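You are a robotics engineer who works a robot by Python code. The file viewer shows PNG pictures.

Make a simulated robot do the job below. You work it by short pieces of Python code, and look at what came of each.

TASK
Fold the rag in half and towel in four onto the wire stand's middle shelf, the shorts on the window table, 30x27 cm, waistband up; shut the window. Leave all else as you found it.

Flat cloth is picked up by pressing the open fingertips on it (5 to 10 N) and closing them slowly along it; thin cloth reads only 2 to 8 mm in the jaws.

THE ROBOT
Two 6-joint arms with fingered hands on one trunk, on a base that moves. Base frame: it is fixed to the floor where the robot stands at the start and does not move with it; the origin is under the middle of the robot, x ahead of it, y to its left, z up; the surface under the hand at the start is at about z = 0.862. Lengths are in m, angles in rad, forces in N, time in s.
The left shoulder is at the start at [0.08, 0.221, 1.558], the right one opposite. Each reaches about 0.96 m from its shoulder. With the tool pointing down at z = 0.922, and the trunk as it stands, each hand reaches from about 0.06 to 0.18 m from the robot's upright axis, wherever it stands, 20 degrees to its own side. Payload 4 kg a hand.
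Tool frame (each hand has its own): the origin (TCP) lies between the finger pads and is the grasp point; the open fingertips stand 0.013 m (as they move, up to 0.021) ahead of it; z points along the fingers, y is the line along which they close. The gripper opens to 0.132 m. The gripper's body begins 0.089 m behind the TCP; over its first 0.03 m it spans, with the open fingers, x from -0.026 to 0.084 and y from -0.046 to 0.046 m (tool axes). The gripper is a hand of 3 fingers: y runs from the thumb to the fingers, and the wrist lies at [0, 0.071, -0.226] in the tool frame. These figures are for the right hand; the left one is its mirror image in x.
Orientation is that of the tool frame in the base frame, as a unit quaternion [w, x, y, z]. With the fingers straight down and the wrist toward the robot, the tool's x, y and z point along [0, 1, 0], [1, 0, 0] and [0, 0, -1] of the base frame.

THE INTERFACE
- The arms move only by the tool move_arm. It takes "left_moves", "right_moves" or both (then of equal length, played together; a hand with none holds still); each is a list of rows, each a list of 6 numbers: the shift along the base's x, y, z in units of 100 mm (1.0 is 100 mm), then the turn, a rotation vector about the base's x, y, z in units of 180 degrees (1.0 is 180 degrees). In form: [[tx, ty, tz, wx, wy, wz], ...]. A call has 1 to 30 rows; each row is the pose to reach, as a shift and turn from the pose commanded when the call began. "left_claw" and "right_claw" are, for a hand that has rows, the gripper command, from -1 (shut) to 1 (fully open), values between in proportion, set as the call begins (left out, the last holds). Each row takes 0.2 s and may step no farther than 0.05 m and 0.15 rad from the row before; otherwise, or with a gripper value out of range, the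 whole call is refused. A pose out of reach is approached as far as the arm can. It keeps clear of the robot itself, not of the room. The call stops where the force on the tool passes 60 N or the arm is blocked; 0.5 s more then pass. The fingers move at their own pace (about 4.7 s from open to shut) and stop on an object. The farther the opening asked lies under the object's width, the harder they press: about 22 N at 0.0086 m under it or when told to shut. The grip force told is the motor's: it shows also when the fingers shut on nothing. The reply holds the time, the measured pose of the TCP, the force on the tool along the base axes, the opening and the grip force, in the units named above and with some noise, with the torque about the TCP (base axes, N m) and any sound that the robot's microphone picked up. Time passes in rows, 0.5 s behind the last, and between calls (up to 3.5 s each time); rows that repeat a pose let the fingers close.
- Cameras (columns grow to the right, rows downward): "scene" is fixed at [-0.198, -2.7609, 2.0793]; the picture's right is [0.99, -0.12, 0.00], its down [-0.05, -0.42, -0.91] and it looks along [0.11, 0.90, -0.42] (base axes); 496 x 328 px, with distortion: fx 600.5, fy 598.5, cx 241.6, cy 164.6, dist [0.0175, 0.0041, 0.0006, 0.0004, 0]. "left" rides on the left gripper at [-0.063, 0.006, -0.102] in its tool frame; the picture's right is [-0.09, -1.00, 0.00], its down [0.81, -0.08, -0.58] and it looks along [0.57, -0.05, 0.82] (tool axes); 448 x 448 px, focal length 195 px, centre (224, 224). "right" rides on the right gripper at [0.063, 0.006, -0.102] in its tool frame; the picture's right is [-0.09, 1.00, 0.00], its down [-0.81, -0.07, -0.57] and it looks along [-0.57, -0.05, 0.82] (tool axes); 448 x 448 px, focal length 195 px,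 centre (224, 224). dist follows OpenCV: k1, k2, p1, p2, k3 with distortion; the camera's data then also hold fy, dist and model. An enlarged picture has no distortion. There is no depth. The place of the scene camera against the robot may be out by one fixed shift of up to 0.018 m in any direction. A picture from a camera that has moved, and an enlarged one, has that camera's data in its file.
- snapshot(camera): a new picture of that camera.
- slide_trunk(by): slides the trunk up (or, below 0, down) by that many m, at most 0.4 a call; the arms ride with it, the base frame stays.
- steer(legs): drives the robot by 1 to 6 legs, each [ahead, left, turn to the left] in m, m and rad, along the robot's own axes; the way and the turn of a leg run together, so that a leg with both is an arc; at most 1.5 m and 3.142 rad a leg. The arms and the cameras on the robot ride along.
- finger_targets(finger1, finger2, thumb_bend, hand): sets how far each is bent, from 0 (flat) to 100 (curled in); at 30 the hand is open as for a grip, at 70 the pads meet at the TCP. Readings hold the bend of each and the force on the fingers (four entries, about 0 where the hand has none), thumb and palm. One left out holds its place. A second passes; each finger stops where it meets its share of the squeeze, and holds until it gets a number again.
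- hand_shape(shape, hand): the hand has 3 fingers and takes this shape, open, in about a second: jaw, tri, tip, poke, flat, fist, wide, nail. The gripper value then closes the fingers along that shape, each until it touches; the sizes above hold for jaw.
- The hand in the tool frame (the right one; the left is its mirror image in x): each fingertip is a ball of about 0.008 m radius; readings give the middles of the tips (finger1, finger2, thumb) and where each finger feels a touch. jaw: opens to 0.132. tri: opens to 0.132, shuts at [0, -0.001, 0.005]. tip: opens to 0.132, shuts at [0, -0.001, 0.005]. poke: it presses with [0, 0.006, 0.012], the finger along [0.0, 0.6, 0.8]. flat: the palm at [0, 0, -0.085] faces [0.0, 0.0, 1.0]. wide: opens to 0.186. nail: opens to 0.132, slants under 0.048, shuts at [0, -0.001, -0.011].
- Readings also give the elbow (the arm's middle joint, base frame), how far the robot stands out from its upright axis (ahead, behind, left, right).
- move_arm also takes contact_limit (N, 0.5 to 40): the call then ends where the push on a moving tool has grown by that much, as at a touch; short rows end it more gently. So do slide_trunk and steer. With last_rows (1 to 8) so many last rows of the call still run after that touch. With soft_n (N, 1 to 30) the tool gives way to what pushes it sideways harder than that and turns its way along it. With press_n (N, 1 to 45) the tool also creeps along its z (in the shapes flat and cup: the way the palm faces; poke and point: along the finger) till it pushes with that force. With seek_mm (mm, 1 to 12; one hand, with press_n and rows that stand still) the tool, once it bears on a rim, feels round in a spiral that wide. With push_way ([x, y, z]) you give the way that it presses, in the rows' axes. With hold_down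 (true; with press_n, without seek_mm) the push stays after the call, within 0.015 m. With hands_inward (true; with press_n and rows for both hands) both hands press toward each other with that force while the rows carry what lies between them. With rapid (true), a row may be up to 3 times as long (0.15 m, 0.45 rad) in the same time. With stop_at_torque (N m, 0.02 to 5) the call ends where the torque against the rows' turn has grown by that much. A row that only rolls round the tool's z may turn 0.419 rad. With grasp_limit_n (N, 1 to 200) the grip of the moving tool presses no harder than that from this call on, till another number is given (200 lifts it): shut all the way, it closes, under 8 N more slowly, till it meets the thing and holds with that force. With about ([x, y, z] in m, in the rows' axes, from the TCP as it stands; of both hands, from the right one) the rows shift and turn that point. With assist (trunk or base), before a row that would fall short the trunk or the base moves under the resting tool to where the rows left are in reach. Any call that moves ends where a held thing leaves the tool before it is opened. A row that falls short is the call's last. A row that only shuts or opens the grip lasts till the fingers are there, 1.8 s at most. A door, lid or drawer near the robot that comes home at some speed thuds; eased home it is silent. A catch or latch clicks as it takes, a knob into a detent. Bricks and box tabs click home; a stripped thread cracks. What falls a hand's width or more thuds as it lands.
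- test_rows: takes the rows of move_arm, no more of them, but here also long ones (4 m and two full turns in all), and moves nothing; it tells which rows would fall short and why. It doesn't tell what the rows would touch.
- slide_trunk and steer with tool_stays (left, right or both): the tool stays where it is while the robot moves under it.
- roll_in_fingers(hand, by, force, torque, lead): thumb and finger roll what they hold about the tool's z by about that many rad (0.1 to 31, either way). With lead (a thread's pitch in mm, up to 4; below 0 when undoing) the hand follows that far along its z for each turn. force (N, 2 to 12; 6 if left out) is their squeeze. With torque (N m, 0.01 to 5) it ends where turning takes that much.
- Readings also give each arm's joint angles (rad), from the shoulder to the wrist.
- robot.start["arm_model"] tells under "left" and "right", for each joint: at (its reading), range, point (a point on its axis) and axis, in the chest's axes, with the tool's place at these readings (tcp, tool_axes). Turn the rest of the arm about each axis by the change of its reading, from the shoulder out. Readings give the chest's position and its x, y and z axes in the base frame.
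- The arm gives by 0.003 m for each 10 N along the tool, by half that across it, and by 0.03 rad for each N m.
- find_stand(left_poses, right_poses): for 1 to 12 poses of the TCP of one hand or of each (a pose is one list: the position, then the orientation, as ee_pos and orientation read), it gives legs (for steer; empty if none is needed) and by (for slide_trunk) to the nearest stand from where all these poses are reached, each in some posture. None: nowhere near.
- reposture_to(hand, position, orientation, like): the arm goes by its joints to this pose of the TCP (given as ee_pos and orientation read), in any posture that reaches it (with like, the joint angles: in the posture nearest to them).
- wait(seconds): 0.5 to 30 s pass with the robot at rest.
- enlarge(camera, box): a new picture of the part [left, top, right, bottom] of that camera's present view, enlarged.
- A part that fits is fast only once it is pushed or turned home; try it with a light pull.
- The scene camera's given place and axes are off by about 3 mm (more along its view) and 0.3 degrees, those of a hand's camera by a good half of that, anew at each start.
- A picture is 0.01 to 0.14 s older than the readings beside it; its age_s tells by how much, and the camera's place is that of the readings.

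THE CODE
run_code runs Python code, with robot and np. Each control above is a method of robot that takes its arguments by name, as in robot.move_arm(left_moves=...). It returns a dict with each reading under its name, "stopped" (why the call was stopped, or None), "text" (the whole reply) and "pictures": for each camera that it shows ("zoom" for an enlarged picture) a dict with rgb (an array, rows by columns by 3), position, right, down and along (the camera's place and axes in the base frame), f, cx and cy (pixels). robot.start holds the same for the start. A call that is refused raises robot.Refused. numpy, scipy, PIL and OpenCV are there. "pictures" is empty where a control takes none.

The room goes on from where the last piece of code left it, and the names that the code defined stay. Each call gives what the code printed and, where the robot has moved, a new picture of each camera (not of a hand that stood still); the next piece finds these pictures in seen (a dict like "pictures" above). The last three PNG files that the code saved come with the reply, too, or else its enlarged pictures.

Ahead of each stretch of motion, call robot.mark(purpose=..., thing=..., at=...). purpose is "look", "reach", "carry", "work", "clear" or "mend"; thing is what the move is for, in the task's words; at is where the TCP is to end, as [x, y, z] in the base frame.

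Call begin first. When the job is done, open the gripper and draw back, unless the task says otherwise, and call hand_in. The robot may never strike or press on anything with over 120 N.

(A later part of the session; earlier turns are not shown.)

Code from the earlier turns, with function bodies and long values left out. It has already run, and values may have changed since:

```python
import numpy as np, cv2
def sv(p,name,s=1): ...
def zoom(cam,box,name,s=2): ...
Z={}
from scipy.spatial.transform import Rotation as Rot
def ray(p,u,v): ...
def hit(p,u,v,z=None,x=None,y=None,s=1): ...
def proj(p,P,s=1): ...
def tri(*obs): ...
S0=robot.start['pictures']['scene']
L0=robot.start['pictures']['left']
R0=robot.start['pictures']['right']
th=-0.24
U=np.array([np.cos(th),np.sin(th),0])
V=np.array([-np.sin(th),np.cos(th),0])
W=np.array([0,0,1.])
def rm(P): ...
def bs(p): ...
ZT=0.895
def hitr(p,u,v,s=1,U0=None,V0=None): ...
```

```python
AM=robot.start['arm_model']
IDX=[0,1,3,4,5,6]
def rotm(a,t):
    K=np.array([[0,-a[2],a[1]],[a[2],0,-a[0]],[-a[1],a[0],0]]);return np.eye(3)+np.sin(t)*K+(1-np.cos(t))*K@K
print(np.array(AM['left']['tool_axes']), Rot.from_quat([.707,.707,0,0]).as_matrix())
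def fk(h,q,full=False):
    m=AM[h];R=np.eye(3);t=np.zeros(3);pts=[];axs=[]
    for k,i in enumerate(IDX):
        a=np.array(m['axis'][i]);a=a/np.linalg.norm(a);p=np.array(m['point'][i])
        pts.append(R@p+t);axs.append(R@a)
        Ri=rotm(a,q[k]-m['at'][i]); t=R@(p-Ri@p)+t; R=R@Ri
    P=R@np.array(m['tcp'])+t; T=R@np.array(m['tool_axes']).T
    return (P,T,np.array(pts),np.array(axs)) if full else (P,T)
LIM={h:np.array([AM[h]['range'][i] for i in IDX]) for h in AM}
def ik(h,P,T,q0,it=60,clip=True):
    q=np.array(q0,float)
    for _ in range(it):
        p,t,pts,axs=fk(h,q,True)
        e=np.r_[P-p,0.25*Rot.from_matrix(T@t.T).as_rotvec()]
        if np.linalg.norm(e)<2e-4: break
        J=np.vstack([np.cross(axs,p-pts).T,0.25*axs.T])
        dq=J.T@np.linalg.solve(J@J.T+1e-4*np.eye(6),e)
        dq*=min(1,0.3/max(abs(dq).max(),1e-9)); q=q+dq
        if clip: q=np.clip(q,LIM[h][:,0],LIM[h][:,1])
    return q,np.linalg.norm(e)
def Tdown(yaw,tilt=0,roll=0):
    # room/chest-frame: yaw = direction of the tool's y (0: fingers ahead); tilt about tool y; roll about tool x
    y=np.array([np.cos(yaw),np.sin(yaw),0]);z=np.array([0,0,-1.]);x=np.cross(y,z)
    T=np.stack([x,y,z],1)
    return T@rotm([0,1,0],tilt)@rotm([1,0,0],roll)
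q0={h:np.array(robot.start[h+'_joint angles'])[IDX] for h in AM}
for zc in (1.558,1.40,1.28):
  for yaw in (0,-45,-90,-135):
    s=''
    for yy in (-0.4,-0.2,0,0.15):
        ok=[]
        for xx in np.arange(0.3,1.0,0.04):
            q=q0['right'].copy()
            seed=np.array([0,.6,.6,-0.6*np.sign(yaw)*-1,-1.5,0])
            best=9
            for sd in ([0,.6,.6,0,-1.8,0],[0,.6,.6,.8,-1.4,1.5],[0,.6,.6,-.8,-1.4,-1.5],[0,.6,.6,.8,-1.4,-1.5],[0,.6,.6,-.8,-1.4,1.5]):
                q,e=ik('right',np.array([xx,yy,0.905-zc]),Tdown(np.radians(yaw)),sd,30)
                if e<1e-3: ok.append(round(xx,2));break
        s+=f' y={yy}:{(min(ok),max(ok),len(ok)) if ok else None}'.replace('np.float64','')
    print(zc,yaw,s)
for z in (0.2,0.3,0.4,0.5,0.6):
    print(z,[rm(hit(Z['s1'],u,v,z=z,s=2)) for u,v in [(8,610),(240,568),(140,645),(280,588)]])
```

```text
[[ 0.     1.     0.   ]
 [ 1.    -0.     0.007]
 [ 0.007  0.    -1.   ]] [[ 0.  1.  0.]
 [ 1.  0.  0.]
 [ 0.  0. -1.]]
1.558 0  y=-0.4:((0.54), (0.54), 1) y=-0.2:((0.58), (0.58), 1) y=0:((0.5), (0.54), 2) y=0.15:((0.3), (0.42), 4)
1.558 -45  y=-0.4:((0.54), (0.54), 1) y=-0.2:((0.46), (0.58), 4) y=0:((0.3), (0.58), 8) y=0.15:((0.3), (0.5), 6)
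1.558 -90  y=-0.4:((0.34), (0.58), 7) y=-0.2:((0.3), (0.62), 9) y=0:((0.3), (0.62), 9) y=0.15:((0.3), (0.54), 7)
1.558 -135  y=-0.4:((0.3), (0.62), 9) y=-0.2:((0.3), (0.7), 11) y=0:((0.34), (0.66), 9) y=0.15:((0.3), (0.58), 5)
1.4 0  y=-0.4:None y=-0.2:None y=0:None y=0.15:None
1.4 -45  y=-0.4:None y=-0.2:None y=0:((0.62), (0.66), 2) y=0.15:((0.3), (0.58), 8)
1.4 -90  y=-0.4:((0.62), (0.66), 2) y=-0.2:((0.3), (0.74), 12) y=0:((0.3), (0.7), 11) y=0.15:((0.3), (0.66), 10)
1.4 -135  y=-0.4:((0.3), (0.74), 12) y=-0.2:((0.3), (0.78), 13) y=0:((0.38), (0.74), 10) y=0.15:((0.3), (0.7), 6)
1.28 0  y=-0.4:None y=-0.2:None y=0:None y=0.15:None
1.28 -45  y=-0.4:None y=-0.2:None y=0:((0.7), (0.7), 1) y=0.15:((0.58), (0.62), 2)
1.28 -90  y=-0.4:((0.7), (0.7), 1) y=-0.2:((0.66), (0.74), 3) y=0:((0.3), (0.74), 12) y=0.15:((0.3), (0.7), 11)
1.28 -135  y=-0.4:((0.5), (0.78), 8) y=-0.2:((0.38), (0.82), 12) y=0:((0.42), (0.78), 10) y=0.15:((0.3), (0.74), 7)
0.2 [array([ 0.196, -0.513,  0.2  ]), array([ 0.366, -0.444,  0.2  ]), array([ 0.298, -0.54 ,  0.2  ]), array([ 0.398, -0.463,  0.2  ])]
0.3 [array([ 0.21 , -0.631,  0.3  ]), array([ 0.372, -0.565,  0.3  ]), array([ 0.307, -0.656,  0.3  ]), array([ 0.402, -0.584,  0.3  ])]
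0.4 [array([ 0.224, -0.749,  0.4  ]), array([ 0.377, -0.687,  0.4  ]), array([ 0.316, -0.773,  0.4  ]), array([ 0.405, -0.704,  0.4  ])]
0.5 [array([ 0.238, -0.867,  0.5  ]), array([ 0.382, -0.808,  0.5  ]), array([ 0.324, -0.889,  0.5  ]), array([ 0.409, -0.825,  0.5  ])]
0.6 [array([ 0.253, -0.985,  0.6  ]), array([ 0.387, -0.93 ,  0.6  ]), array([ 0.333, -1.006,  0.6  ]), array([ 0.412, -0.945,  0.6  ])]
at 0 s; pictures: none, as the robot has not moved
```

```python
from scipy.interpolate import PchipInterpolator
from scipy.spatial.transform import Slerp
RW=np.stack([U,V,W],1)   # room->base
ST={'r':robot.start}
def upd(r):
    ST['r']=r; return r
def pose(h):
    r=ST['r'];q=r[h+'_orientation']
    return RW.T@np.array(r[h+'_ee_pos']), RW.T@Rot.from_quat([q[1],q[2],q[3],q[0]]).as_matrix()
def chest():
    r=ST['r'];return RW.T@np.array(r['chest position']), RW.T@np.array(r['chest axes']).T
def joints(h): return np.array(ST['r'][h+'_joint angles'])[IDX]
def basepose():
    x,y,a=ST['r']['robot x, y, heading'];p=rm([x,y,0]);return np.array([p[0],p[1],a-th])
def TD(yaw,tilt=0,roll=0): return Tdown(np.radians(yaw),np.radians(tilt),np.radians(roll))
def ang(A,B): return np.linalg.norm(Rot.from_matrix(A@B.T).as_rotvec())
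def plan(wp,v=0.2,w=0.6,start=None,ease=True):
    hs=list(wp);n=len(wp[hs[0]]);K={}
    for h in hs:
        L=[start[h] if start else pose(h)]
        for P,T in wp[h]: L.append((np.array(P,float) if P is not None else L[-1][0],T if T is not None else L[-1][1]))
        K[h]=L
    d=[max(max(np.linalg.norm(K[h][i+1][0]-K[h][i][0])/v,ang(K[h][i+1][1],K[h][i][1])/w,1e-3) for h in hs) for i in range(n)]
    t=np.r_[0,np.cumsum(d)];Tt=t[-1]
    N=max(1,int(np.ceil(Tt/0.2))+(1 if ease else 0))
    while True:
        wt=np.ones(N)
        if ease and N>=4: wt[0]=wt[-1]=0.45; wt[1]=wt[-2]=0.85
        s=np.cumsum(wt)/wt.sum()*Tt; s[-1]=Tt;s=np.minimum(s,Tt)
        out={};ok=True
        for h in hs:
            Ps=PchipInterpolator(t,np.array([k[0] for k in K[h]]))(s)
            Rs=Slerp(t,Rot.from_matrix([k[1] for k in K[h]]))(s).as_matrix()
            out[h]=list(zip(Ps,Rs));pp=[K[h][0]]+out[h]
            for a,b in zip(pp,pp[1:]):
                if np.linalg.norm(a[0]-b[0])>0.0485 or ang(a[1],b[1])>0.146: ok=False
        if ok: return out
        N+=1
def rows(path,base):
    P0,T0=base
    return [list(np.r_[RW@(P-P0)*10,RW@Rot.from_matrix(T@T0.T).as_rotvec()/np.pi]) for P,T in path]
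def check(path,ch=None,qs=None,verbose=True,every=0):
    C,A=ch if ch is not None else chest();res={}
    for h in path:
        q=qs[h] if qs else joints(h);worst=0;mm=9;jump=0;Q=[]
        for i,(P,T) in enumerate(path[h]):
            qn,e=ik(h,A.T@(P-C),A.T@T,q);jump=max(jump,abs(qn-q).max());q=qn;worst=max(worst,e);Q.append(q)
            mg=np.minimum(q-LIM[h][:,0],LIM[h][:,1]-q);mm=min(mm,mg.min())
            if verbose and (e>2e-3 or (every and i%every==0)):
                pts=fk(h,q,True)[2];print('  ',h,i,'err %.3f'%e,P,'q',q,'elb',A@pts[2]+C,'wr',A@pts[4]+C)
        pts=fk(h,q,True)[2]
        if verbose: print(h,len(path[h]),'rows worst %.4f margin %.2f jump %.2f'%(worst,mm,jump),'q',q,'elbow',A@pts[2]+C,'wrist',A@pts[4]+C)
        res[h]=dict(q=q,err=worst,margin=mm,jump=jump,Q=Q)
    return res
def show(r=None,hs=('left','right')):
    r=r or ST['r']
    print('t',r['t'],'stopped',r['stopped'],'base',basepose(),'chest z',r['chest position'][2])
    for h in hs:
        P,T=pose(h)
        print(h,P,'z',T[:,2],'y',T[:,1],'F',RW.T@np.array(r[h+'_ft_force']),'open',r[h+'_opening'],'grip',r[h+'_finger_force'],'ff',r[h+'_finger forces'],'q',joints(h))
    for l in r['text'].split('\n'):
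        if any(k in l.lower() for k in ('sound','heard','short','touch','stop','left the')): print('  >',l)
def run(path,claw=None,**kw):
    hs=list(path);N=len(path[hs[0]]);nc=int(np.ceil(N/30));cuts=np.linspace(0,N,nc+1).round().astype(int)
    base={h:pose(h) for h in hs}
    for a,b in zip(cuts,cuts[1:]):
        args={h+'_moves':rows(path[h][a:b],base[h]) for h in hs}
        if claw and a==0:
            for h in claw: args[h+'_claw']=claw[h]
        r=upd(robot.move_arm(**args,**kw))
        if r['stopped']: break
        base={h:path[h][b-1] for h in hs}
    ST['pics']=r['pictures'];return r
def claw_of(o): return float(np.clip(o/0.132*2-1,-1,1))
def mark(purpose,thing,P): robot.mark(purpose=purpose,thing=thing,at=[float(x) for x in bs(P)])
print(pose('right'),pose('left'),chest(),basepose())
Pr,Tr=pose('right');Pl,Tl=pose('left')
print(TD(-90,-35),TD(90,35))
wp={'right':[(Pr+[0,0.0,0.06],Tr@rotm([1,0,0],-0.18)),([0.56,-0.22,1.14],TD(-40,10,-18)),([0.46,-0.42,1.22],TD(-90,35))],
    'left':[(Pl+[0,0,0.04],Tl@rotm([1,0,0],-0.12)),([0.54,0.30,1.10],TD(50,-10,-15)),([0.52,0.2,1.2],TD(90,-35))]}
p=plan(wp);check(p,every=3)
print(robot.test_rows(left_moves=rows(p['left'],pose('left')),right_moves=rows(p['right'],pose('right')))['text'])
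```

```text
(array([ 0.636, -0.072,  0.943]), array([[-0.238,  0.971,  0.   ],
       [ 0.971,  0.238,  0.   ],
       [ 0.   ,  0.   , -1.   ]])) (array([0.53 , 0.357, 0.942]), array([[-0.238,  0.971,  0.   ],
       [ 0.971,  0.238,  0.   ],
       [ 0.   ,  0.   , -1.   ]])) (array([0.005, 0.001, 1.558]), array([[ 0.971, -0.238,  0.003],
       [ 0.238,  0.971,  0.001],
       [-0.004,  0.   ,  1.   ]])) [ 0.    -0.001  0.243]
[[ 0.819  0.    -0.574]
 [ 0.    -1.    -0.   ]
 [-0.574  0.    -0.819]] [[-0.819  0.    -0.574]
 [ 0.     1.     0.   ]
 [ 0.574  0.    -0.819]]
   right 0 err 0.030 [ 0.636 -0.072  0.962] q [-0.     0.606  0.841  0.    -2.007  0.   ] elb [ 0.368 -0.137  1.272] wr [ 0.693 -0.058  1.192]
   right 1 err 0.062 [ 0.636 -0.072  0.996] q [-0.     0.499  1.142  0.    -2.007  0.   ] elb [ 0.337 -0.145  1.247] wr [ 0.671 -0.063  1.233]
   right 2 err 0.083 [ 0.635 -0.074  1.021] q [ 0.012  0.459  1.293  0.057 -2.007  0.096] elb [ 0.325 -0.15   1.239] wr [ 0.659 -0.073  1.263]
   right 3 err 0.104 [ 0.63  -0.083  1.043] q [ 0.038  0.428  1.417  0.13  -2.007  0.22 ] elb [ 0.316 -0.157  1.233] wr [ 0.649 -0.089  1.289]
   right 4 err 0.120 [ 0.623 -0.097  1.062] q [ 0.074  0.391  1.54   0.202 -2.007  0.341] elb [ 0.306 -0.166  1.226] wr [ 0.635 -0.111  1.311]
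   right 5 err 0.133 [ 0.613 -0.115  1.079] q [ 0.12   0.353  1.658  0.271 -2.007  0.455] elb [ 0.294 -0.176  1.219] wr [ 0.617 -0.137  1.331]
   right 6 err 0.142 [ 0.602 -0.137  1.094] q [ 0.174  0.314  1.768  0.337 -2.007  0.562] elb [ 0.282 -0.186  1.213] wr [ 0.598 -0.165  1.347]
   right 7 err 0.148 [ 0.59  -0.161  1.107] q [ 0.235  0.277  1.868  0.4   -2.007  0.662] elb [ 0.269 -0.195  1.208] wr [ 0.577 -0.193  1.362]
   right 8 err 0.151 [ 0.578 -0.185  1.12 ] q [ 0.3    0.244  1.956  0.46  -2.007  0.757] elb [ 0.257 -0.203  1.203] wr [ 0.556 -0.221  1.374]
   right 9 err 0.152 [ 0.566 -0.208  1.133] q [ 0.366  0.217  2.032  0.517 -2.007  0.848] elb [ 0.247 -0.21   1.2  ] wr [ 0.535 -0.247  1.385]
   right 10 err 0.149 [ 0.555 -0.229  1.146] q [ 0.442  0.194  2.097  0.592 -2.007  0.93 ] elb [ 0.238 -0.218  1.198] wr [ 0.514 -0.274  1.395]
   right 11 err 0.143 [ 0.544 -0.252  1.158] q [ 0.539  0.171  2.151  0.691 -2.007  0.994] elb [ 0.227 -0.225  1.195] wr [ 0.49  -0.307  1.401]
   right 12 err 0.136 [ 0.532 -0.276  1.169] q [ 0.642  0.152  2.195  0.789 -2.007  1.051] elb [ 0.217 -0.232  1.193] wr [ 0.466 -0.338  1.406]
   right 13 err 0.129 [ 0.519 -0.301  1.181] q [ 0.752  0.137  2.227  0.886 -2.007  1.102] elb [ 0.208 -0.239  1.192] wr [ 0.44  -0.37   1.409]
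   right 14 err 0.122 [ 0.506 -0.327  1.191] q [ 0.865  0.128  2.247  0.982 -2.007  1.148] elb [ 0.199 -0.246  1.191] wr [ 0.414 -0.4    1.411]
   right 15 err 0.114 [ 0.493 -0.354  1.201] q [ 0.98   0.125  2.254  1.074 -2.007  1.191] elb [ 0.192 -0.252  1.191] wr [ 0.387 -0.43   1.412]
   right 16 err 0.106 [ 0.479 -0.382  1.21 ] q [ 1.094  0.128  2.248  1.161 -2.007  1.23 ] elb [ 0.186 -0.26   1.191] wr [ 0.36  -0.459  1.411]
   right 17 err 0.098 [ 0.467 -0.407  1.217] q [ 1.188  0.135  2.233  1.23  -2.007  1.261] elb [ 0.182 -0.267  1.192] wr [ 0.337 -0.483  1.41 ]
   right 18 err 0.094 [ 0.46 -0.42  1.22] q [ 1.235  0.141  2.222  1.264 -2.007  1.277] elb [ 0.179 -0.271  1.192] wr [ 0.325 -0.495  1.409]
right 19 rows worst 0.1516 margin 0.00 jump 0.30 q [ 1.235  0.141  2.222  1.264 -2.007  1.277] elbow [ 0.179 -0.271  1.192] wrist [ 0.325 -0.495  1.409]
   left 0 err 0.020 [0.53  0.357 0.955] q [ 0.     0.632  0.769 -0.    -2.007 -0.   ] elb [0.27  0.293 1.278] wr [0.591 0.372 1.183]
   left 1 err 0.046 [0.53  0.357 0.977] q [ 0.     0.545  1.001 -0.    -2.007 -0.   ] elb [0.245 0.287 1.257] wr [0.577 0.369 1.21 ]
   left 2 err 0.065 [0.531 0.356 0.996] q [ 0.008  0.507  1.129  0.045 -2.007  0.063] elb [0.234 0.286 1.249] wr [0.567 0.371 1.233]
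   left 3 err 0.079 [0.531 0.353 1.013] q [ 0.014  0.487  1.219  0.11  -2.007  0.158] elb [0.227 0.286 1.245] wr [0.56  0.373 1.253]
   left 4 err 0.088 [0.533 0.348 1.028] q [ 0.016  0.469  1.297  0.179 -2.007  0.262] elb [0.222 0.285 1.241] wr [0.554 0.372 1.27 ]
   left 5 err 0.092 [0.534 0.341 1.042] q [ 0.014  0.453  1.366  0.247 -2.007  0.373] elb [0.217 0.283 1.238] wr [0.547 0.369 1.285]
   left 6 err 0.091 [0.536 0.333 1.055] q [ 0.009  0.436  1.429  0.314 -2.007  0.487] elb [0.212 0.281 1.234] wr [0.54  0.364 1.297]
   left 7 err 0.087 [0.538 0.324 1.068] q [-0.     0.42   1.488  0.375 -2.007  0.603] elb [0.207 0.278 1.231] wr [0.533 0.358 1.309]
   left 8 err 0.081 [0.539 0.315 1.08 ] q [-0.012  0.404  1.545  0.43  -2.007  0.717] elb [0.203 0.275 1.228] wr [0.526 0.35  1.319]
   left 9 err 0.073 [0.54  0.305 1.093] q [-0.026  0.388  1.603  0.477 -2.007  0.829] elb [0.198 0.271 1.225] wr [0.518 0.341 1.33 ]
   left 10 err 0.062 [0.54  0.296 1.106] q [-0.032  0.369  1.663  0.535 -2.007  0.934] elb [0.192 0.269 1.222] wr [0.508 0.336 1.341]
   left 11 err 0.048 [0.539 0.286 1.119] q [-0.03   0.344  1.728  0.607 -2.007  1.033] elb [0.184 0.267 1.218] wr [0.495 0.333 1.349]
   left 12 err 0.030 [0.538 0.274 1.133] q [-0.033  0.314  1.795  0.668 -2.007  1.129] elb [0.174 0.265 1.213] wr [0.48  0.329 1.356]
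   left 13 err 0.010 [0.535 0.262 1.146] q [-0.041  0.282  1.865  0.717 -2.007  1.221] elb [0.163 0.261 1.209] wr [0.465 0.322 1.363]
   left 15 err 0.000 [0.529 0.235 1.171] q [-0.07   0.212  2.006  0.773 -1.897  1.393] elb [0.139 0.253 1.2  ] wr [0.431 0.303 1.375]
   left 18 err 0.000 [0.52 0.2  1.2 ] q [-0.139  0.122  2.159  0.761 -1.698  1.577] elb [0.108 0.242 1.191] wr [0.391 0.271 1.385]
left 19 rows worst 0.0916 margin 0.00 jump 0.23 q [-0.139  0.122  2.159  0.761 -1.698  1.577] elbow [0.108 0.242 1.191] wrist [0.391 0.271 1.385]
left hand would fall short: row 1, 2, 3, 4, 5, 6, 7, 8, 9, 10, 11, 12, 13, 14, 15, 16, 17, 18, 19 (row 1: joint 5 at its end (1 is at the shoulder); short by 0.012 m and 0.035 rad; another posture of the arm reaches the last pose; with assist the robot looks for a place from which the rows are in reach)
right hand would fall short: row 1, 2, 3, 4, 5, 6, 7, 8, 9, 10, 11, 12, 13, 14, 15, 16, 17, 18, 19 (row 1: joint 5 at its end (1 is at the shoulder); short by 0.019 m and 0.052 rad; no clear posture reaches the last pose from here; it does with the base -0.2 m ahead and 0.0 to the left; it does with the tool turned by [-0.384, -0.279, -0.209] rad about the base axes; with assist the robot looks for a place from which the rows are in reach)
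left fingertips at the last pose, as now bent (base frame): [[0.581, 0.14, 1.204], [0.562, 0.144, 1.191], [0.535, -0.003, 1.198]]
right fingertips at the last pose, as now bent (base frame): [[0.34, -0.592, 1.224], [0.321, -0.588, 1.21], [0.365, -0.445, 1.218]]
at 0 s; pictures: scene
```

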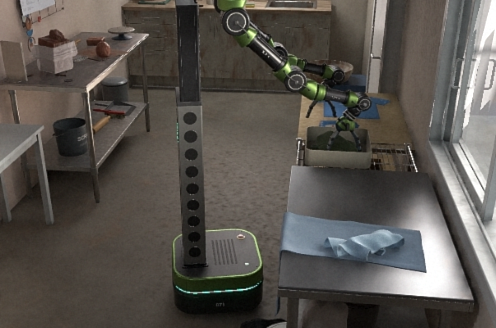

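```python
CAM={}
for h,p0 in (('left',L0),('right',R0)):
    P,T=pose(h)
    CAM[h]=dict(pos=T.T@(rm(p0['position'])-P),ax=T.T@np.stack([rm(p0['right']),rm(p0['down']),rm(p0['along'])],1))
print(CAM)
def vcam(h,P,T):
    c=CAM[h];A=T@c['ax']
    return dict(position=RW@(P+T@c['pos']),right=RW@A[:,0],down=RW@A[:,1],along=RW@A[:,2],f=194.8,cx=224.,cy=224.)
MASK=np.ones((448,448),np.uint8)
for poly in ([(0,448),(45,415),(48,270),(95,205),(125,205),(122,280),(150,390),(215,380),(310,385),(325,205),(335,168),(395,180),(425,225),(448,400),(448,448)],):
    cv2.fillPoly(MASK,[np.array(poly,np.int32)],0)
def vis(h,P,T,pts):
    c=vcam(h,P,T);B=bs(pts);uv=proj(c,B);dep=(B-c['position'])@c['along']
    ok=(dep>0.05)&(uv>5).all(1)&(uv<443).all(1);M=MASK if h=='right' else MASK[:,::-1]
    ii=np.clip(uv,0,447).astype(int);return ok&(M[ii[:,1],ii[:,0]]>0)
def fkw(h,q,ch=None):
    C,A=ch if ch is not None else chest();P,T=fk(h,q);return A@P+C,A@T
def Tzy(z,y):
    z=np.array(z,float);z/=np.linalg.norm(z);y=np.array(y,float);y-=z*(y@z);y/=np.linalg.norm(y);return np.stack([np.cross(y,z),y,z],1)
def solve(h,P,T,seed=None,ch=None):
    C,A=ch if ch is not None else chest()
    q,e=ik(h,A.T@(np.array(P)-C),A.T@T,joints(h) if seed is None else seed,100);return q,e
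def marg(h,q): return np.minimum(q-LIM[h][:,0],LIM[h][:,1]-q)
floor=np.array([[u,v,z] for u in np.linspace(-0.3,0.35,6) for v in np.linspace(-1.1,-0.35,6) for z in (0,0.25)])
tab=np.array([[u,v,0.9] for u in np.linspace(0.45,0.85,4) for v in np.linspace(-1.0,-0.6,4)])
out=[]
for u in (0.33,0.39):
 for v in (-0.25,-0.35,-0.45):
  for z in (1.08,1.16):
   for yaw in (-60,-90,-120,-140):
    for tilt in (-15,0,15,30):
     for roll in (0,-20,20):
        P=np.array([u,v,z]);T=TD(yaw,tilt,roll)
        s=vis('right',P,T,floor).mean()+0.5*vis('right',P,T,tab).mean()
        if s>0.8:
            q,e=solve('right',P,T,[0.3,.3,1.5,0.7,-1.6,1.5])
            if e<1e-3 and marg('right',q).min()>0.05: out.append((round(s,2),u,v,z,yaw,tilt,roll,round(vis('right',P,T,floor).mean(),2),q))
out.sort(key=lambda a:-a[0])
for o in out[:15]: print(o)
```

```text
{'left': {'pos': array([-0.063,  0.005, -0.103]), 'ax': array([[-0.092,  0.815,  0.573],
       [-0.996, -0.074, -0.054],
       [-0.001, -0.575,  0.818]])}, 'right': {'pos': array([ 0.063,  0.005, -0.102]), 'ax': array([[-0.093, -0.815, -0.573],
       [ 0.996, -0.075, -0.055],
       [ 0.002, -0.575,  0.818]])}}
(np.float64(1.24), 0.39, -0.45, 1.08, -90, 30, -20, np.float64(0.99), array([ 1.284, -0.226,  2.203,  0.674, -1.957,  0.701]))
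(np.float64(1.2), 0.39, -0.45, 1.16, -120, 30, -20, np.float64(0.99), array([ 1.092, -0.222,  2.455,  0.511, -1.81 ,  1.38 ]))
(np.float64(1.19), 0.39, -0.45, 1.16, -140, 30, -20, np.float64(1.0), array([ 0.926, -0.219,  2.453,  0.253, -1.658,  1.76 ]))
(np.float64(1.15), 0.33, -0.35, 1.08, -90, 30, -20, np.float64(0.96), array([ 1.294, -0.578,  2.438,  0.649, -1.87 ,  0.617]))
(np.float64(1.13), 0.39, -0.35, 1.08, -90, 30, -20, np.float64(0.94), array([ 1.033, -0.461,  2.374,  0.626, -1.764,  0.855]))
(np.float64(1.11), 0.39, -0.25, 1.08, -60, 30, -20, np.float64(0.99), array([ 0.841, -0.516,  2.406,  0.658, -1.934,  0.579]))
(np.float64(1.1), 0.39, -0.25, 1.08, -90, 15, -20, np.float64(0.97), array([ 0.457, -0.436,  2.43 ,  0.408, -1.796,  1.44 ]))
(np.float64(1.09), 0.39, -0.45, 1.08, -140, 30, -20, np.float64(1.0), array([ 0.925, -0.322,  2.281,  0.256, -1.391,  1.691]))
(np.float64(1.08), 0.39, -0.45, 1.08, -120, 30, -20, np.float64(0.96), array([ 1.092, -0.324,  2.282,  0.495, -1.568,  1.246]))
(np.float64(1.06), 0.33, -0.45, 1.08, -140, 30, -20, np.float64(1.0), array([ 1.112, -0.451,  2.368,  0.354, -1.404,  1.51 ]))
(np.float64(1.05), 0.33, -0.45, 1.08, -120, 30, -20, np.float64(0.99), array([ 1.306, -0.428,  2.354,  0.567, -1.642,  1.059]))
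(np.float64(1.05), 0.39, -0.45, 1.08, -120, 15, -20, np.float64(0.99), array([ 1.031, -0.149,  2.207,  0.426, -1.873,  1.423]))
(np.float64(1.03), 0.33, -0.35, 1.08, -140, 30, -20, np.float64(1.0), array([ 0.649, -0.65 ,  2.471,  0.103, -1.209,  1.934]))
(np.float64(1.03), 0.33, -0.45, 1.08, -120, 15, -20, np.float64(1.0), array([ 1.194, -0.256,  2.301,  0.455, -1.923,  1.279]))
(np.float64(1.03), 0.33, -0.45, 1.08, -140, 15, -20, np.float64(1.0), array([ 1.112, -0.259,  2.303,  0.356, -1.769,  1.645]))
at 0 s; pictures: none, as the robot has not moved
```

```python
def jplan(wq,v=0.22,w=0.65,ch=None,qs=None):
    hs=list(wq);n=len(wq[hs[0]]);M=40*n;dense={}
    for h in hs:
        Q=np.array([qs[h] if qs else joints(h)]+list(wq[h]))
        Qi=PchipInterpolator(np.arange(n+1),Q)(np.linspace(0,n,M+1))
        D=[fkw(h,q,ch) for q in Qi]
        if qs is None:
            P0,T0=pose(h);dP=P0-D[0][0];dR=Rot.from_matrix(T0@D[0][1].T).as_rotvec()
            D=[(P+dP*(1-i/M),Rot.from_rotvec(dR*(1-i/M)).as_matrix()@T) for i,(P,T) in enumerate(D)]
        dense[h]=D
    return plan({h:dense[h][1:] for h in hs},v,w,start={h:dense[h][0] for h in hs})
def tips(P,T,o=0.132): 
    a=o/2+0.008
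    return np.array([P+T@np.array(x) for x in ([0.012,a,0.005],[-0.012,a,0.005],[0,-a,0.004])])
qr,e=solve('right',[0.40,-0.40,1.12],TD(-110,30,-20),[1,-.3,2.3,0.6,-1.8,1.2]);print(qr,e)
ql,e=solve('left',[0.40,0.16,1.10],TD(105,-25,-20),[0,-.3,2.3,0.6,-1.6,1.2]);print(ql,e)
a=joints('right').copy();a+=np.array([0.0,0.10,0.38,0,0.06,0.05]);print(fkw('right',a))
b=joints('left').copy();b+=np.array([0.0,-0.05,0.42,0.05,0.06,0.15]);print(fkw('left',b))
a=joints('right')+np.array([0.0,-0.15,0.50,0.02,0.03,0.06]);print(fkw('right',a))
p=jplan({'right':[a,qr],'left':[b,ql]})
check(p)
for i,(P,T) in enumerate(p['right']): print(i,P,tips(P,T)[[0,2]].ravel(), '|',p['left'][i][0])
```

```text
[ 0.999 -0.353  2.426  0.53  -1.705  1.239] 2.2693676594757808e-05
[-0.612 -0.142  2.219  0.04  -1.526  2.136] 2.2412824075051936e-06
(array([ 0.799, -0.037,  1.131]), array([[-0.189,  0.84 ,  0.509],
       [ 0.982,  0.166,  0.091],
       [-0.008,  0.517, -0.856]]))
(array([0.631, 0.384, 1.048]), array([[-0.369,  0.843,  0.392],
       [ 0.929,  0.34 ,  0.146],
       [-0.01 ,  0.418, -0.909]]))
(array([ 0.698, -0.057,  1.016]), array([[-0.184,  0.912,  0.367],
       [ 0.983,  0.17 ,  0.07 ],
       [ 0.001,  0.373, -0.928]]))
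right 22 rows worst 0.0001 margin 0.01 jump 0.15 q [ 0.999 -0.353  2.426  0.53  -1.705  1.239] elbow [ 0.062 -0.131  1.193] wrist [ 0.293 -0.35   1.325]
left 22 rows worst 0.0001 margin 0.01 jump 0.13 q [-0.612 -0.142  2.219  0.04  -1.526  2.136] elbow [0.011 0.239 1.182] wrist [0.306 0.124 1.314]
0 [ 0.65  -0.068  0.953] [ 0.719 -0.039  0.952  0.578 -0.086  0.945] | [0.545 0.357 0.952]
1 [ 0.669 -0.064  0.969] [ 0.738 -0.036  0.975  0.598 -0.08   0.954] | [0.574 0.363 0.975]
2 [ 0.685 -0.06   0.988] [ 0.754 -0.033  1.002  0.616 -0.075  0.966] | [0.602 0.372 1.005]
3 [ 0.697 -0.057  1.009] [ 0.764 -0.032  1.03   0.63  -0.07   0.98 ] | [0.626 0.381 1.037]
4 [ 0.703 -0.067  1.026] [ 0.77  -0.046  1.053  0.638 -0.076  0.99 ] | [0.641 0.384 1.063]
5 [ 0.703 -0.097  1.032] [ 0.77  -0.084  1.064  0.64  -0.097  0.993] | [0.643 0.375 1.073]
6 [ 0.698 -0.129  1.036] [ 0.765 -0.125  1.07   0.637 -0.122  0.994] | [0.641 0.363 1.078]
7 [ 0.69  -0.162  1.039] [ 0.756 -0.167  1.076  0.632 -0.146  0.995] | [0.634 0.349 1.081]
8 [ 0.679 -0.194  1.041] [ 0.742 -0.207  1.08   0.625 -0.17   0.997] | [0.626 0.334 1.083]
9 [ 0.665 -0.225  1.044] [ 0.725 -0.246  1.084  0.616 -0.193  0.999] | [0.615 0.32  1.084]
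10 [ 0.649 -0.253  1.047] [ 0.704 -0.284  1.088  0.604 -0.215  1.002] | [0.602 0.305 1.085]
11 [ 0.63  -0.28   1.051] [ 0.68  -0.318  1.092  0.592 -0.236  1.006] | [0.587 0.29  1.086]
12 [ 0.609 -0.305  1.055] [ 0.653 -0.35   1.096  0.578 -0.255  1.01 ] | [0.571 0.275 1.086]
13 [ 0.586 -0.327  1.06 ] [ 0.624 -0.378  1.1    0.562 -0.272  1.016] | [0.554 0.26  1.087]
14 [ 0.562 -0.346  1.065] [ 0.592 -0.403  1.105  0.546 -0.287  1.023] | [0.535 0.246 1.087]
15 [ 0.537 -0.363  1.071] [ 0.559 -0.424  1.109  0.529 -0.301  1.031] | [0.515 0.232 1.088]
16 [ 0.511 -0.376  1.078] [ 0.524 -0.44   1.115  0.512 -0.313  1.04 ] | [0.495 0.218 1.089]
17 [ 0.485 -0.387  1.086] [ 0.489 -0.453  1.12   0.494 -0.322  1.05 ] | [0.474 0.204 1.091]
18 [ 0.458 -0.394  1.095] [ 0.454 -0.462  1.127  0.477 -0.33   1.062] | [0.452 0.19  1.093]
19 [ 0.432 -0.398  1.105] [ 0.42  -0.467  1.134  0.459 -0.336  1.075] | [0.43  0.177 1.095]
20 [ 0.411 -0.4    1.115] [ 0.391 -0.468  1.14   0.445 -0.339  1.088] | [0.41  0.166 1.098]
21 [ 0.4  -0.4   1.12] [ 0.376 -0.467  1.144  0.437 -0.341  1.095] | [0.4  0.16 1.1 ]
at 0 s; pictures: none, as the robot has not moved
```

```python
print(robot.test_rows(left_moves=rows(p['left'],pose('left')),right_moves=rows(p['right'],pose('right')))['text'][:300])
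mark('reach','rag',[0.40,-0.40,1.12])
r=run(p);show()
PIC1=r['pictures']
sv(PIC1['right'],'a.png',2);sv(PIC1['left'],'b.png',2)
```

```text
every row is in reach
left fingertips at the last pose, as now bent (base frame): [[0.425, 0.132, 1.125], [0.404, 0.131, 1.115], [0.439, -0.008, 1.075]]
right fingertips at the last pose, as now bent (base frame): [[0.252, -0.543, 1.145], [0.235, -0.531, 1.133], [0.342, -0.434, 1.096]]
t 5.8 stopped None base [ 0.    -0.001  0.243] chest z 1.5581
left [0.398 0.16  1.102] z [ 0.287  0.437 -0.852] y [-0.382  0.868  0.316] F [-0.19   0.777 -1.   ] open 0.1318 grip 0.0 ff [0.0, 0.0, 0.1, 0.0, 0.0, 0.0] q [-0.616 -0.143  2.229  0.037 -1.539  2.142]
right [ 0.398 -0.401  1.121] z [ 0.326 -0.481 -0.814] y [-0.482 -0.825  0.295] F [0.71  1.306 0.6  ] open 0.1318 grip 0.1 ff [0.0, 0.0, 0.1, 0.0, 0.0, 0.0] q [ 1.012 -0.358  2.435  0.538 -1.714  1.229]
Traceback (most recent call last):
  File "code11", line 6, in <module>
    sv(PIC1['right'],'a.png',2);sv(PIC1['left'],'b.png',2)
       ~~~~^^^^^^^^^
KeyError: 'right'
at 6 s; pictures: scene, right, left
```

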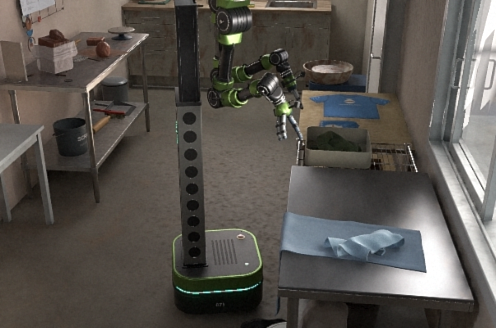

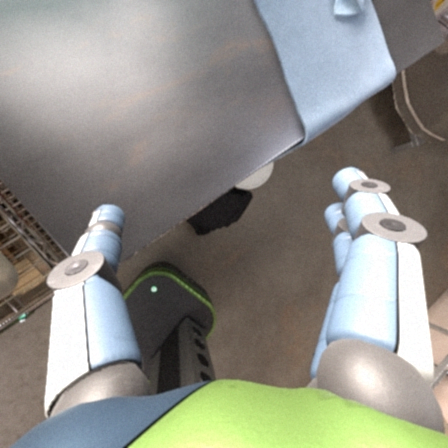

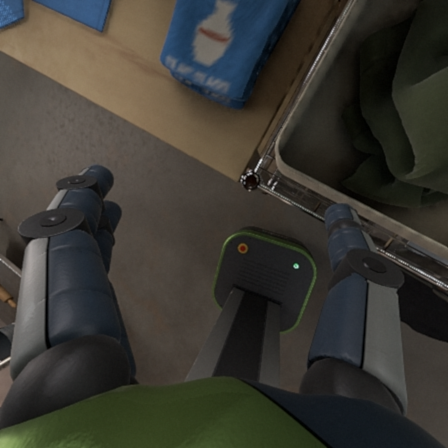

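```python
PIC1=dict(seen)
sv(PIC1['right'],'a.png',2)
Z['fl']=zoom('right',[160,130,310,280],'b.png')
Z['tub2']=zoom('scene',[290,110,420,180],'c.png')
for z in (0,0.1,0.2,0.3,0.4):
    print(z,[rm(hit(PIC1['right'],u,v,z=z)) for u,v in [(197,234),(235,226),(251,196),(255,190),(272,165)]])
print([rm(hit(PIC1['right'],u,v,z=ZT)) for u,v in [(130,255),(300,142),(304,141),(395,75),(446,45)]])
print('post',tri((PIC1['left'],250,180),(Z['tub'],72,275,2))[0]@RW)
```

```text
0 [array([ 0.239, -0.425,  0.   ]), array([ 0.133, -0.659,  0.   ]), array([ 0.234, -0.867,  0.   ]), array([ 0.251, -0.914,  0.   ]), array([ 0.324, -1.118,  0.   ])]
0.1 [array([ 0.253, -0.421,  0.1  ]), array([ 0.156, -0.636,  0.1  ]), array([ 0.248, -0.827,  0.1  ]), array([ 0.264, -0.871,  0.1  ]), array([ 0.331, -1.058,  0.1  ])]
0.2 [array([ 0.267, -0.417,  0.2  ]), array([ 0.178, -0.613,  0.2  ]), array([ 0.263, -0.788,  0.2  ]), array([ 0.277, -0.827,  0.2  ]), array([ 0.338, -0.998,  0.2  ])]
0.3 [array([ 0.281, -0.413,  0.3  ]), array([ 0.201, -0.59 ,  0.3  ]), array([ 0.277, -0.748,  0.3  ]), array([ 0.29 , -0.784,  0.3  ]), array([ 0.345, -0.938,  0.3  ])]
0.4 [array([ 0.295, -0.409,  0.4  ]), array([ 0.223, -0.567,  0.4  ]), array([ 0.291, -0.708,  0.4  ]), array([ 0.303, -0.74 ,  0.4  ]), array([ 0.352, -0.878,  0.4  ])]
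[array([ 0.4  , -0.281,  0.895]), array([ 0.393, -0.658,  0.895]), array([ 0.39 , -0.667,  0.895]), array([ 0.395, -0.955,  0.895]), array([ 0.384, -1.144,  0.895])]
post [0.42  0.195 0.869]
at 6 s; pictures: a.png, b.png, c.png
```

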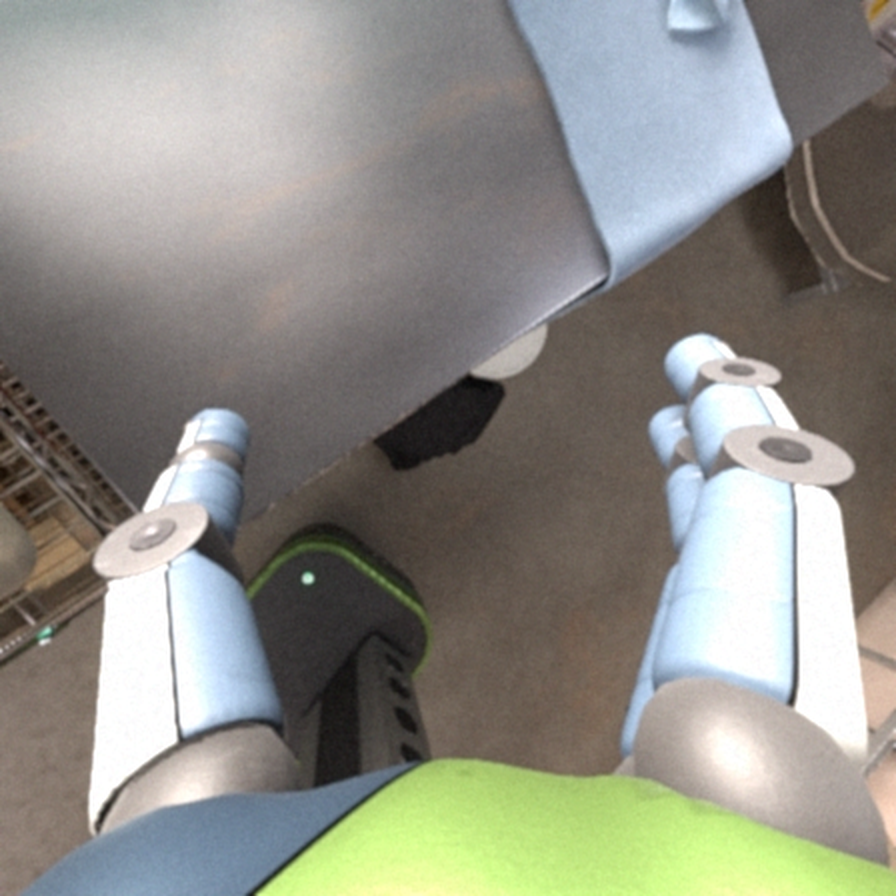

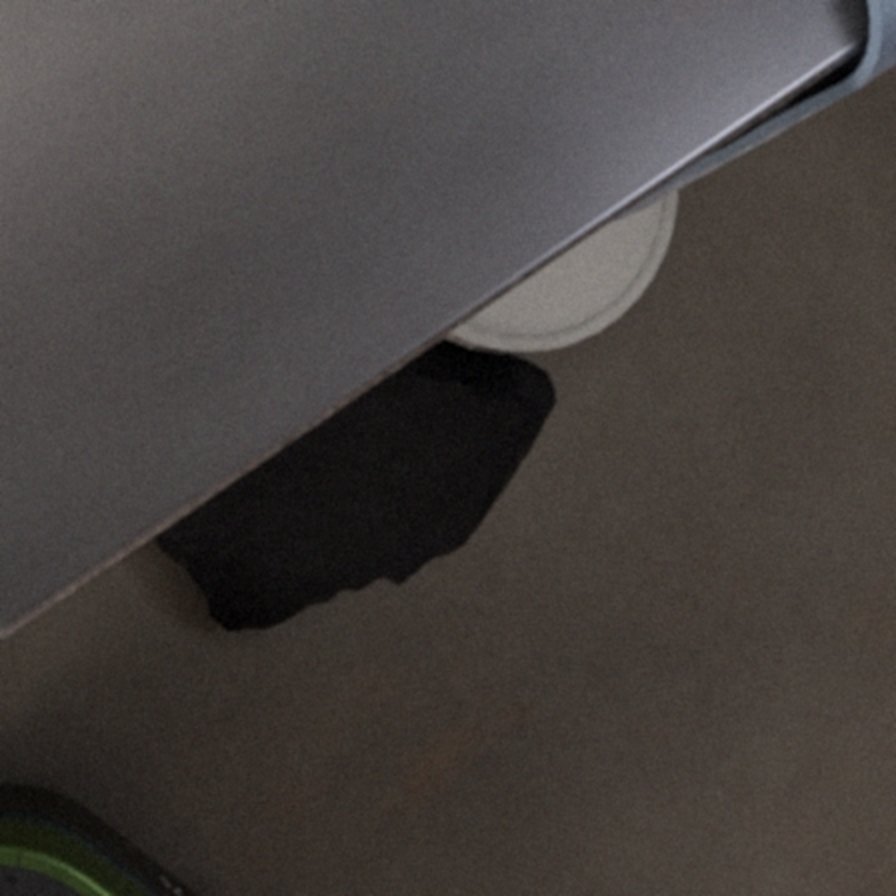

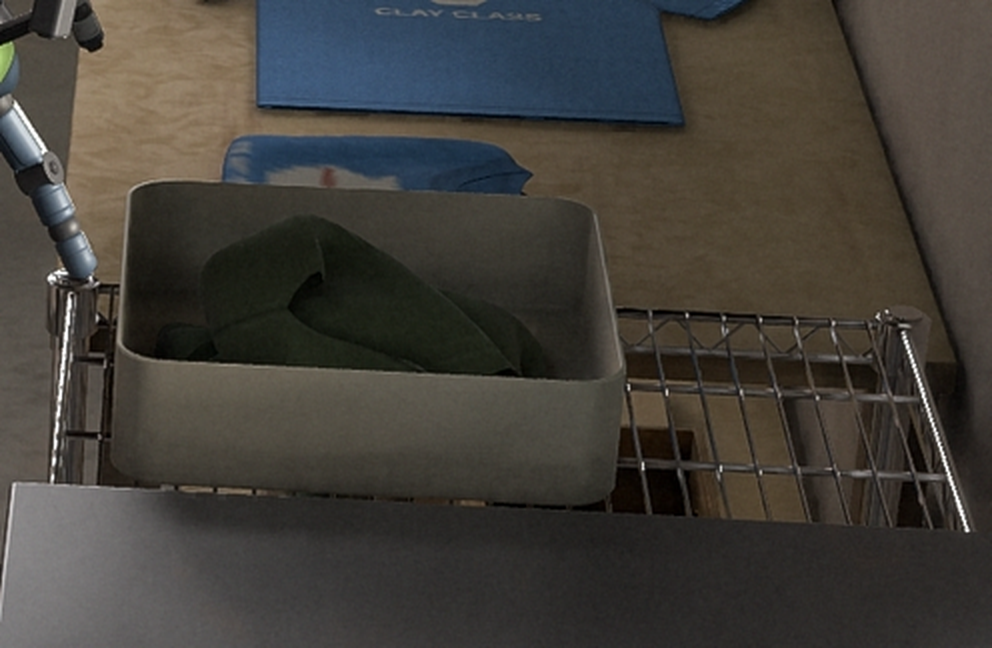

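```python
Z['st']=zoom('right',[0,170,160,330],'a.png')
Z['bs']=zoom('left',[200,210,340,350],'b.png')
for z in (0.2,0.25,0.3):
    print(z,[hit(PIC1['left'],u,v,z=z) for u,v in [(222,260),(215,295),(245,232),(295,243),(316,275),(298,318)]])
print(ST['r']['stands out'])
print([hit(S0,u,v,z=0.25,s=3) for u,v in [(520,760),(785,770),(650,836),(680,688)]])
```

```text
0.2 [array([0.029, 0.235, 0.2  ]), array([-0.191,  0.221,  0.2  ]), array([0.222, 0.153, 0.2  ]), array([ 0.245, -0.104,  0.2  ]), array([ 0.121, -0.246,  0.2  ]), array([-0.133, -0.238,  0.2  ])]
0.25 [array([0.049, 0.225, 0.25 ]), array([-0.16 ,  0.212,  0.25 ]), array([0.233, 0.147, 0.25 ]), array([ 0.255, -0.097,  0.25 ]), array([ 0.137, -0.232,  0.25 ]), array([-0.105, -0.225,  0.25 ])]
0.3 [array([0.069, 0.215, 0.3  ]), array([-0.129,  0.202,  0.3  ]), array([0.244, 0.141, 0.3  ]), array([ 0.264, -0.09 ,  0.3  ]), array([ 0.153, -0.219,  0.3  ]), array([-0.077, -0.212,  0.3  ])]
[0.46, 0.29, 0.32, 0.56]
[array([-0.238,  0.03 ,  0.25 ]), array([ 0.236, -0.06 ,  0.25 ]), array([-0.022, -0.23 ,  0.25 ]), array([0.076, 0.246, 0.25 ])]
at 6 s; pictures: a.png, b.png
```

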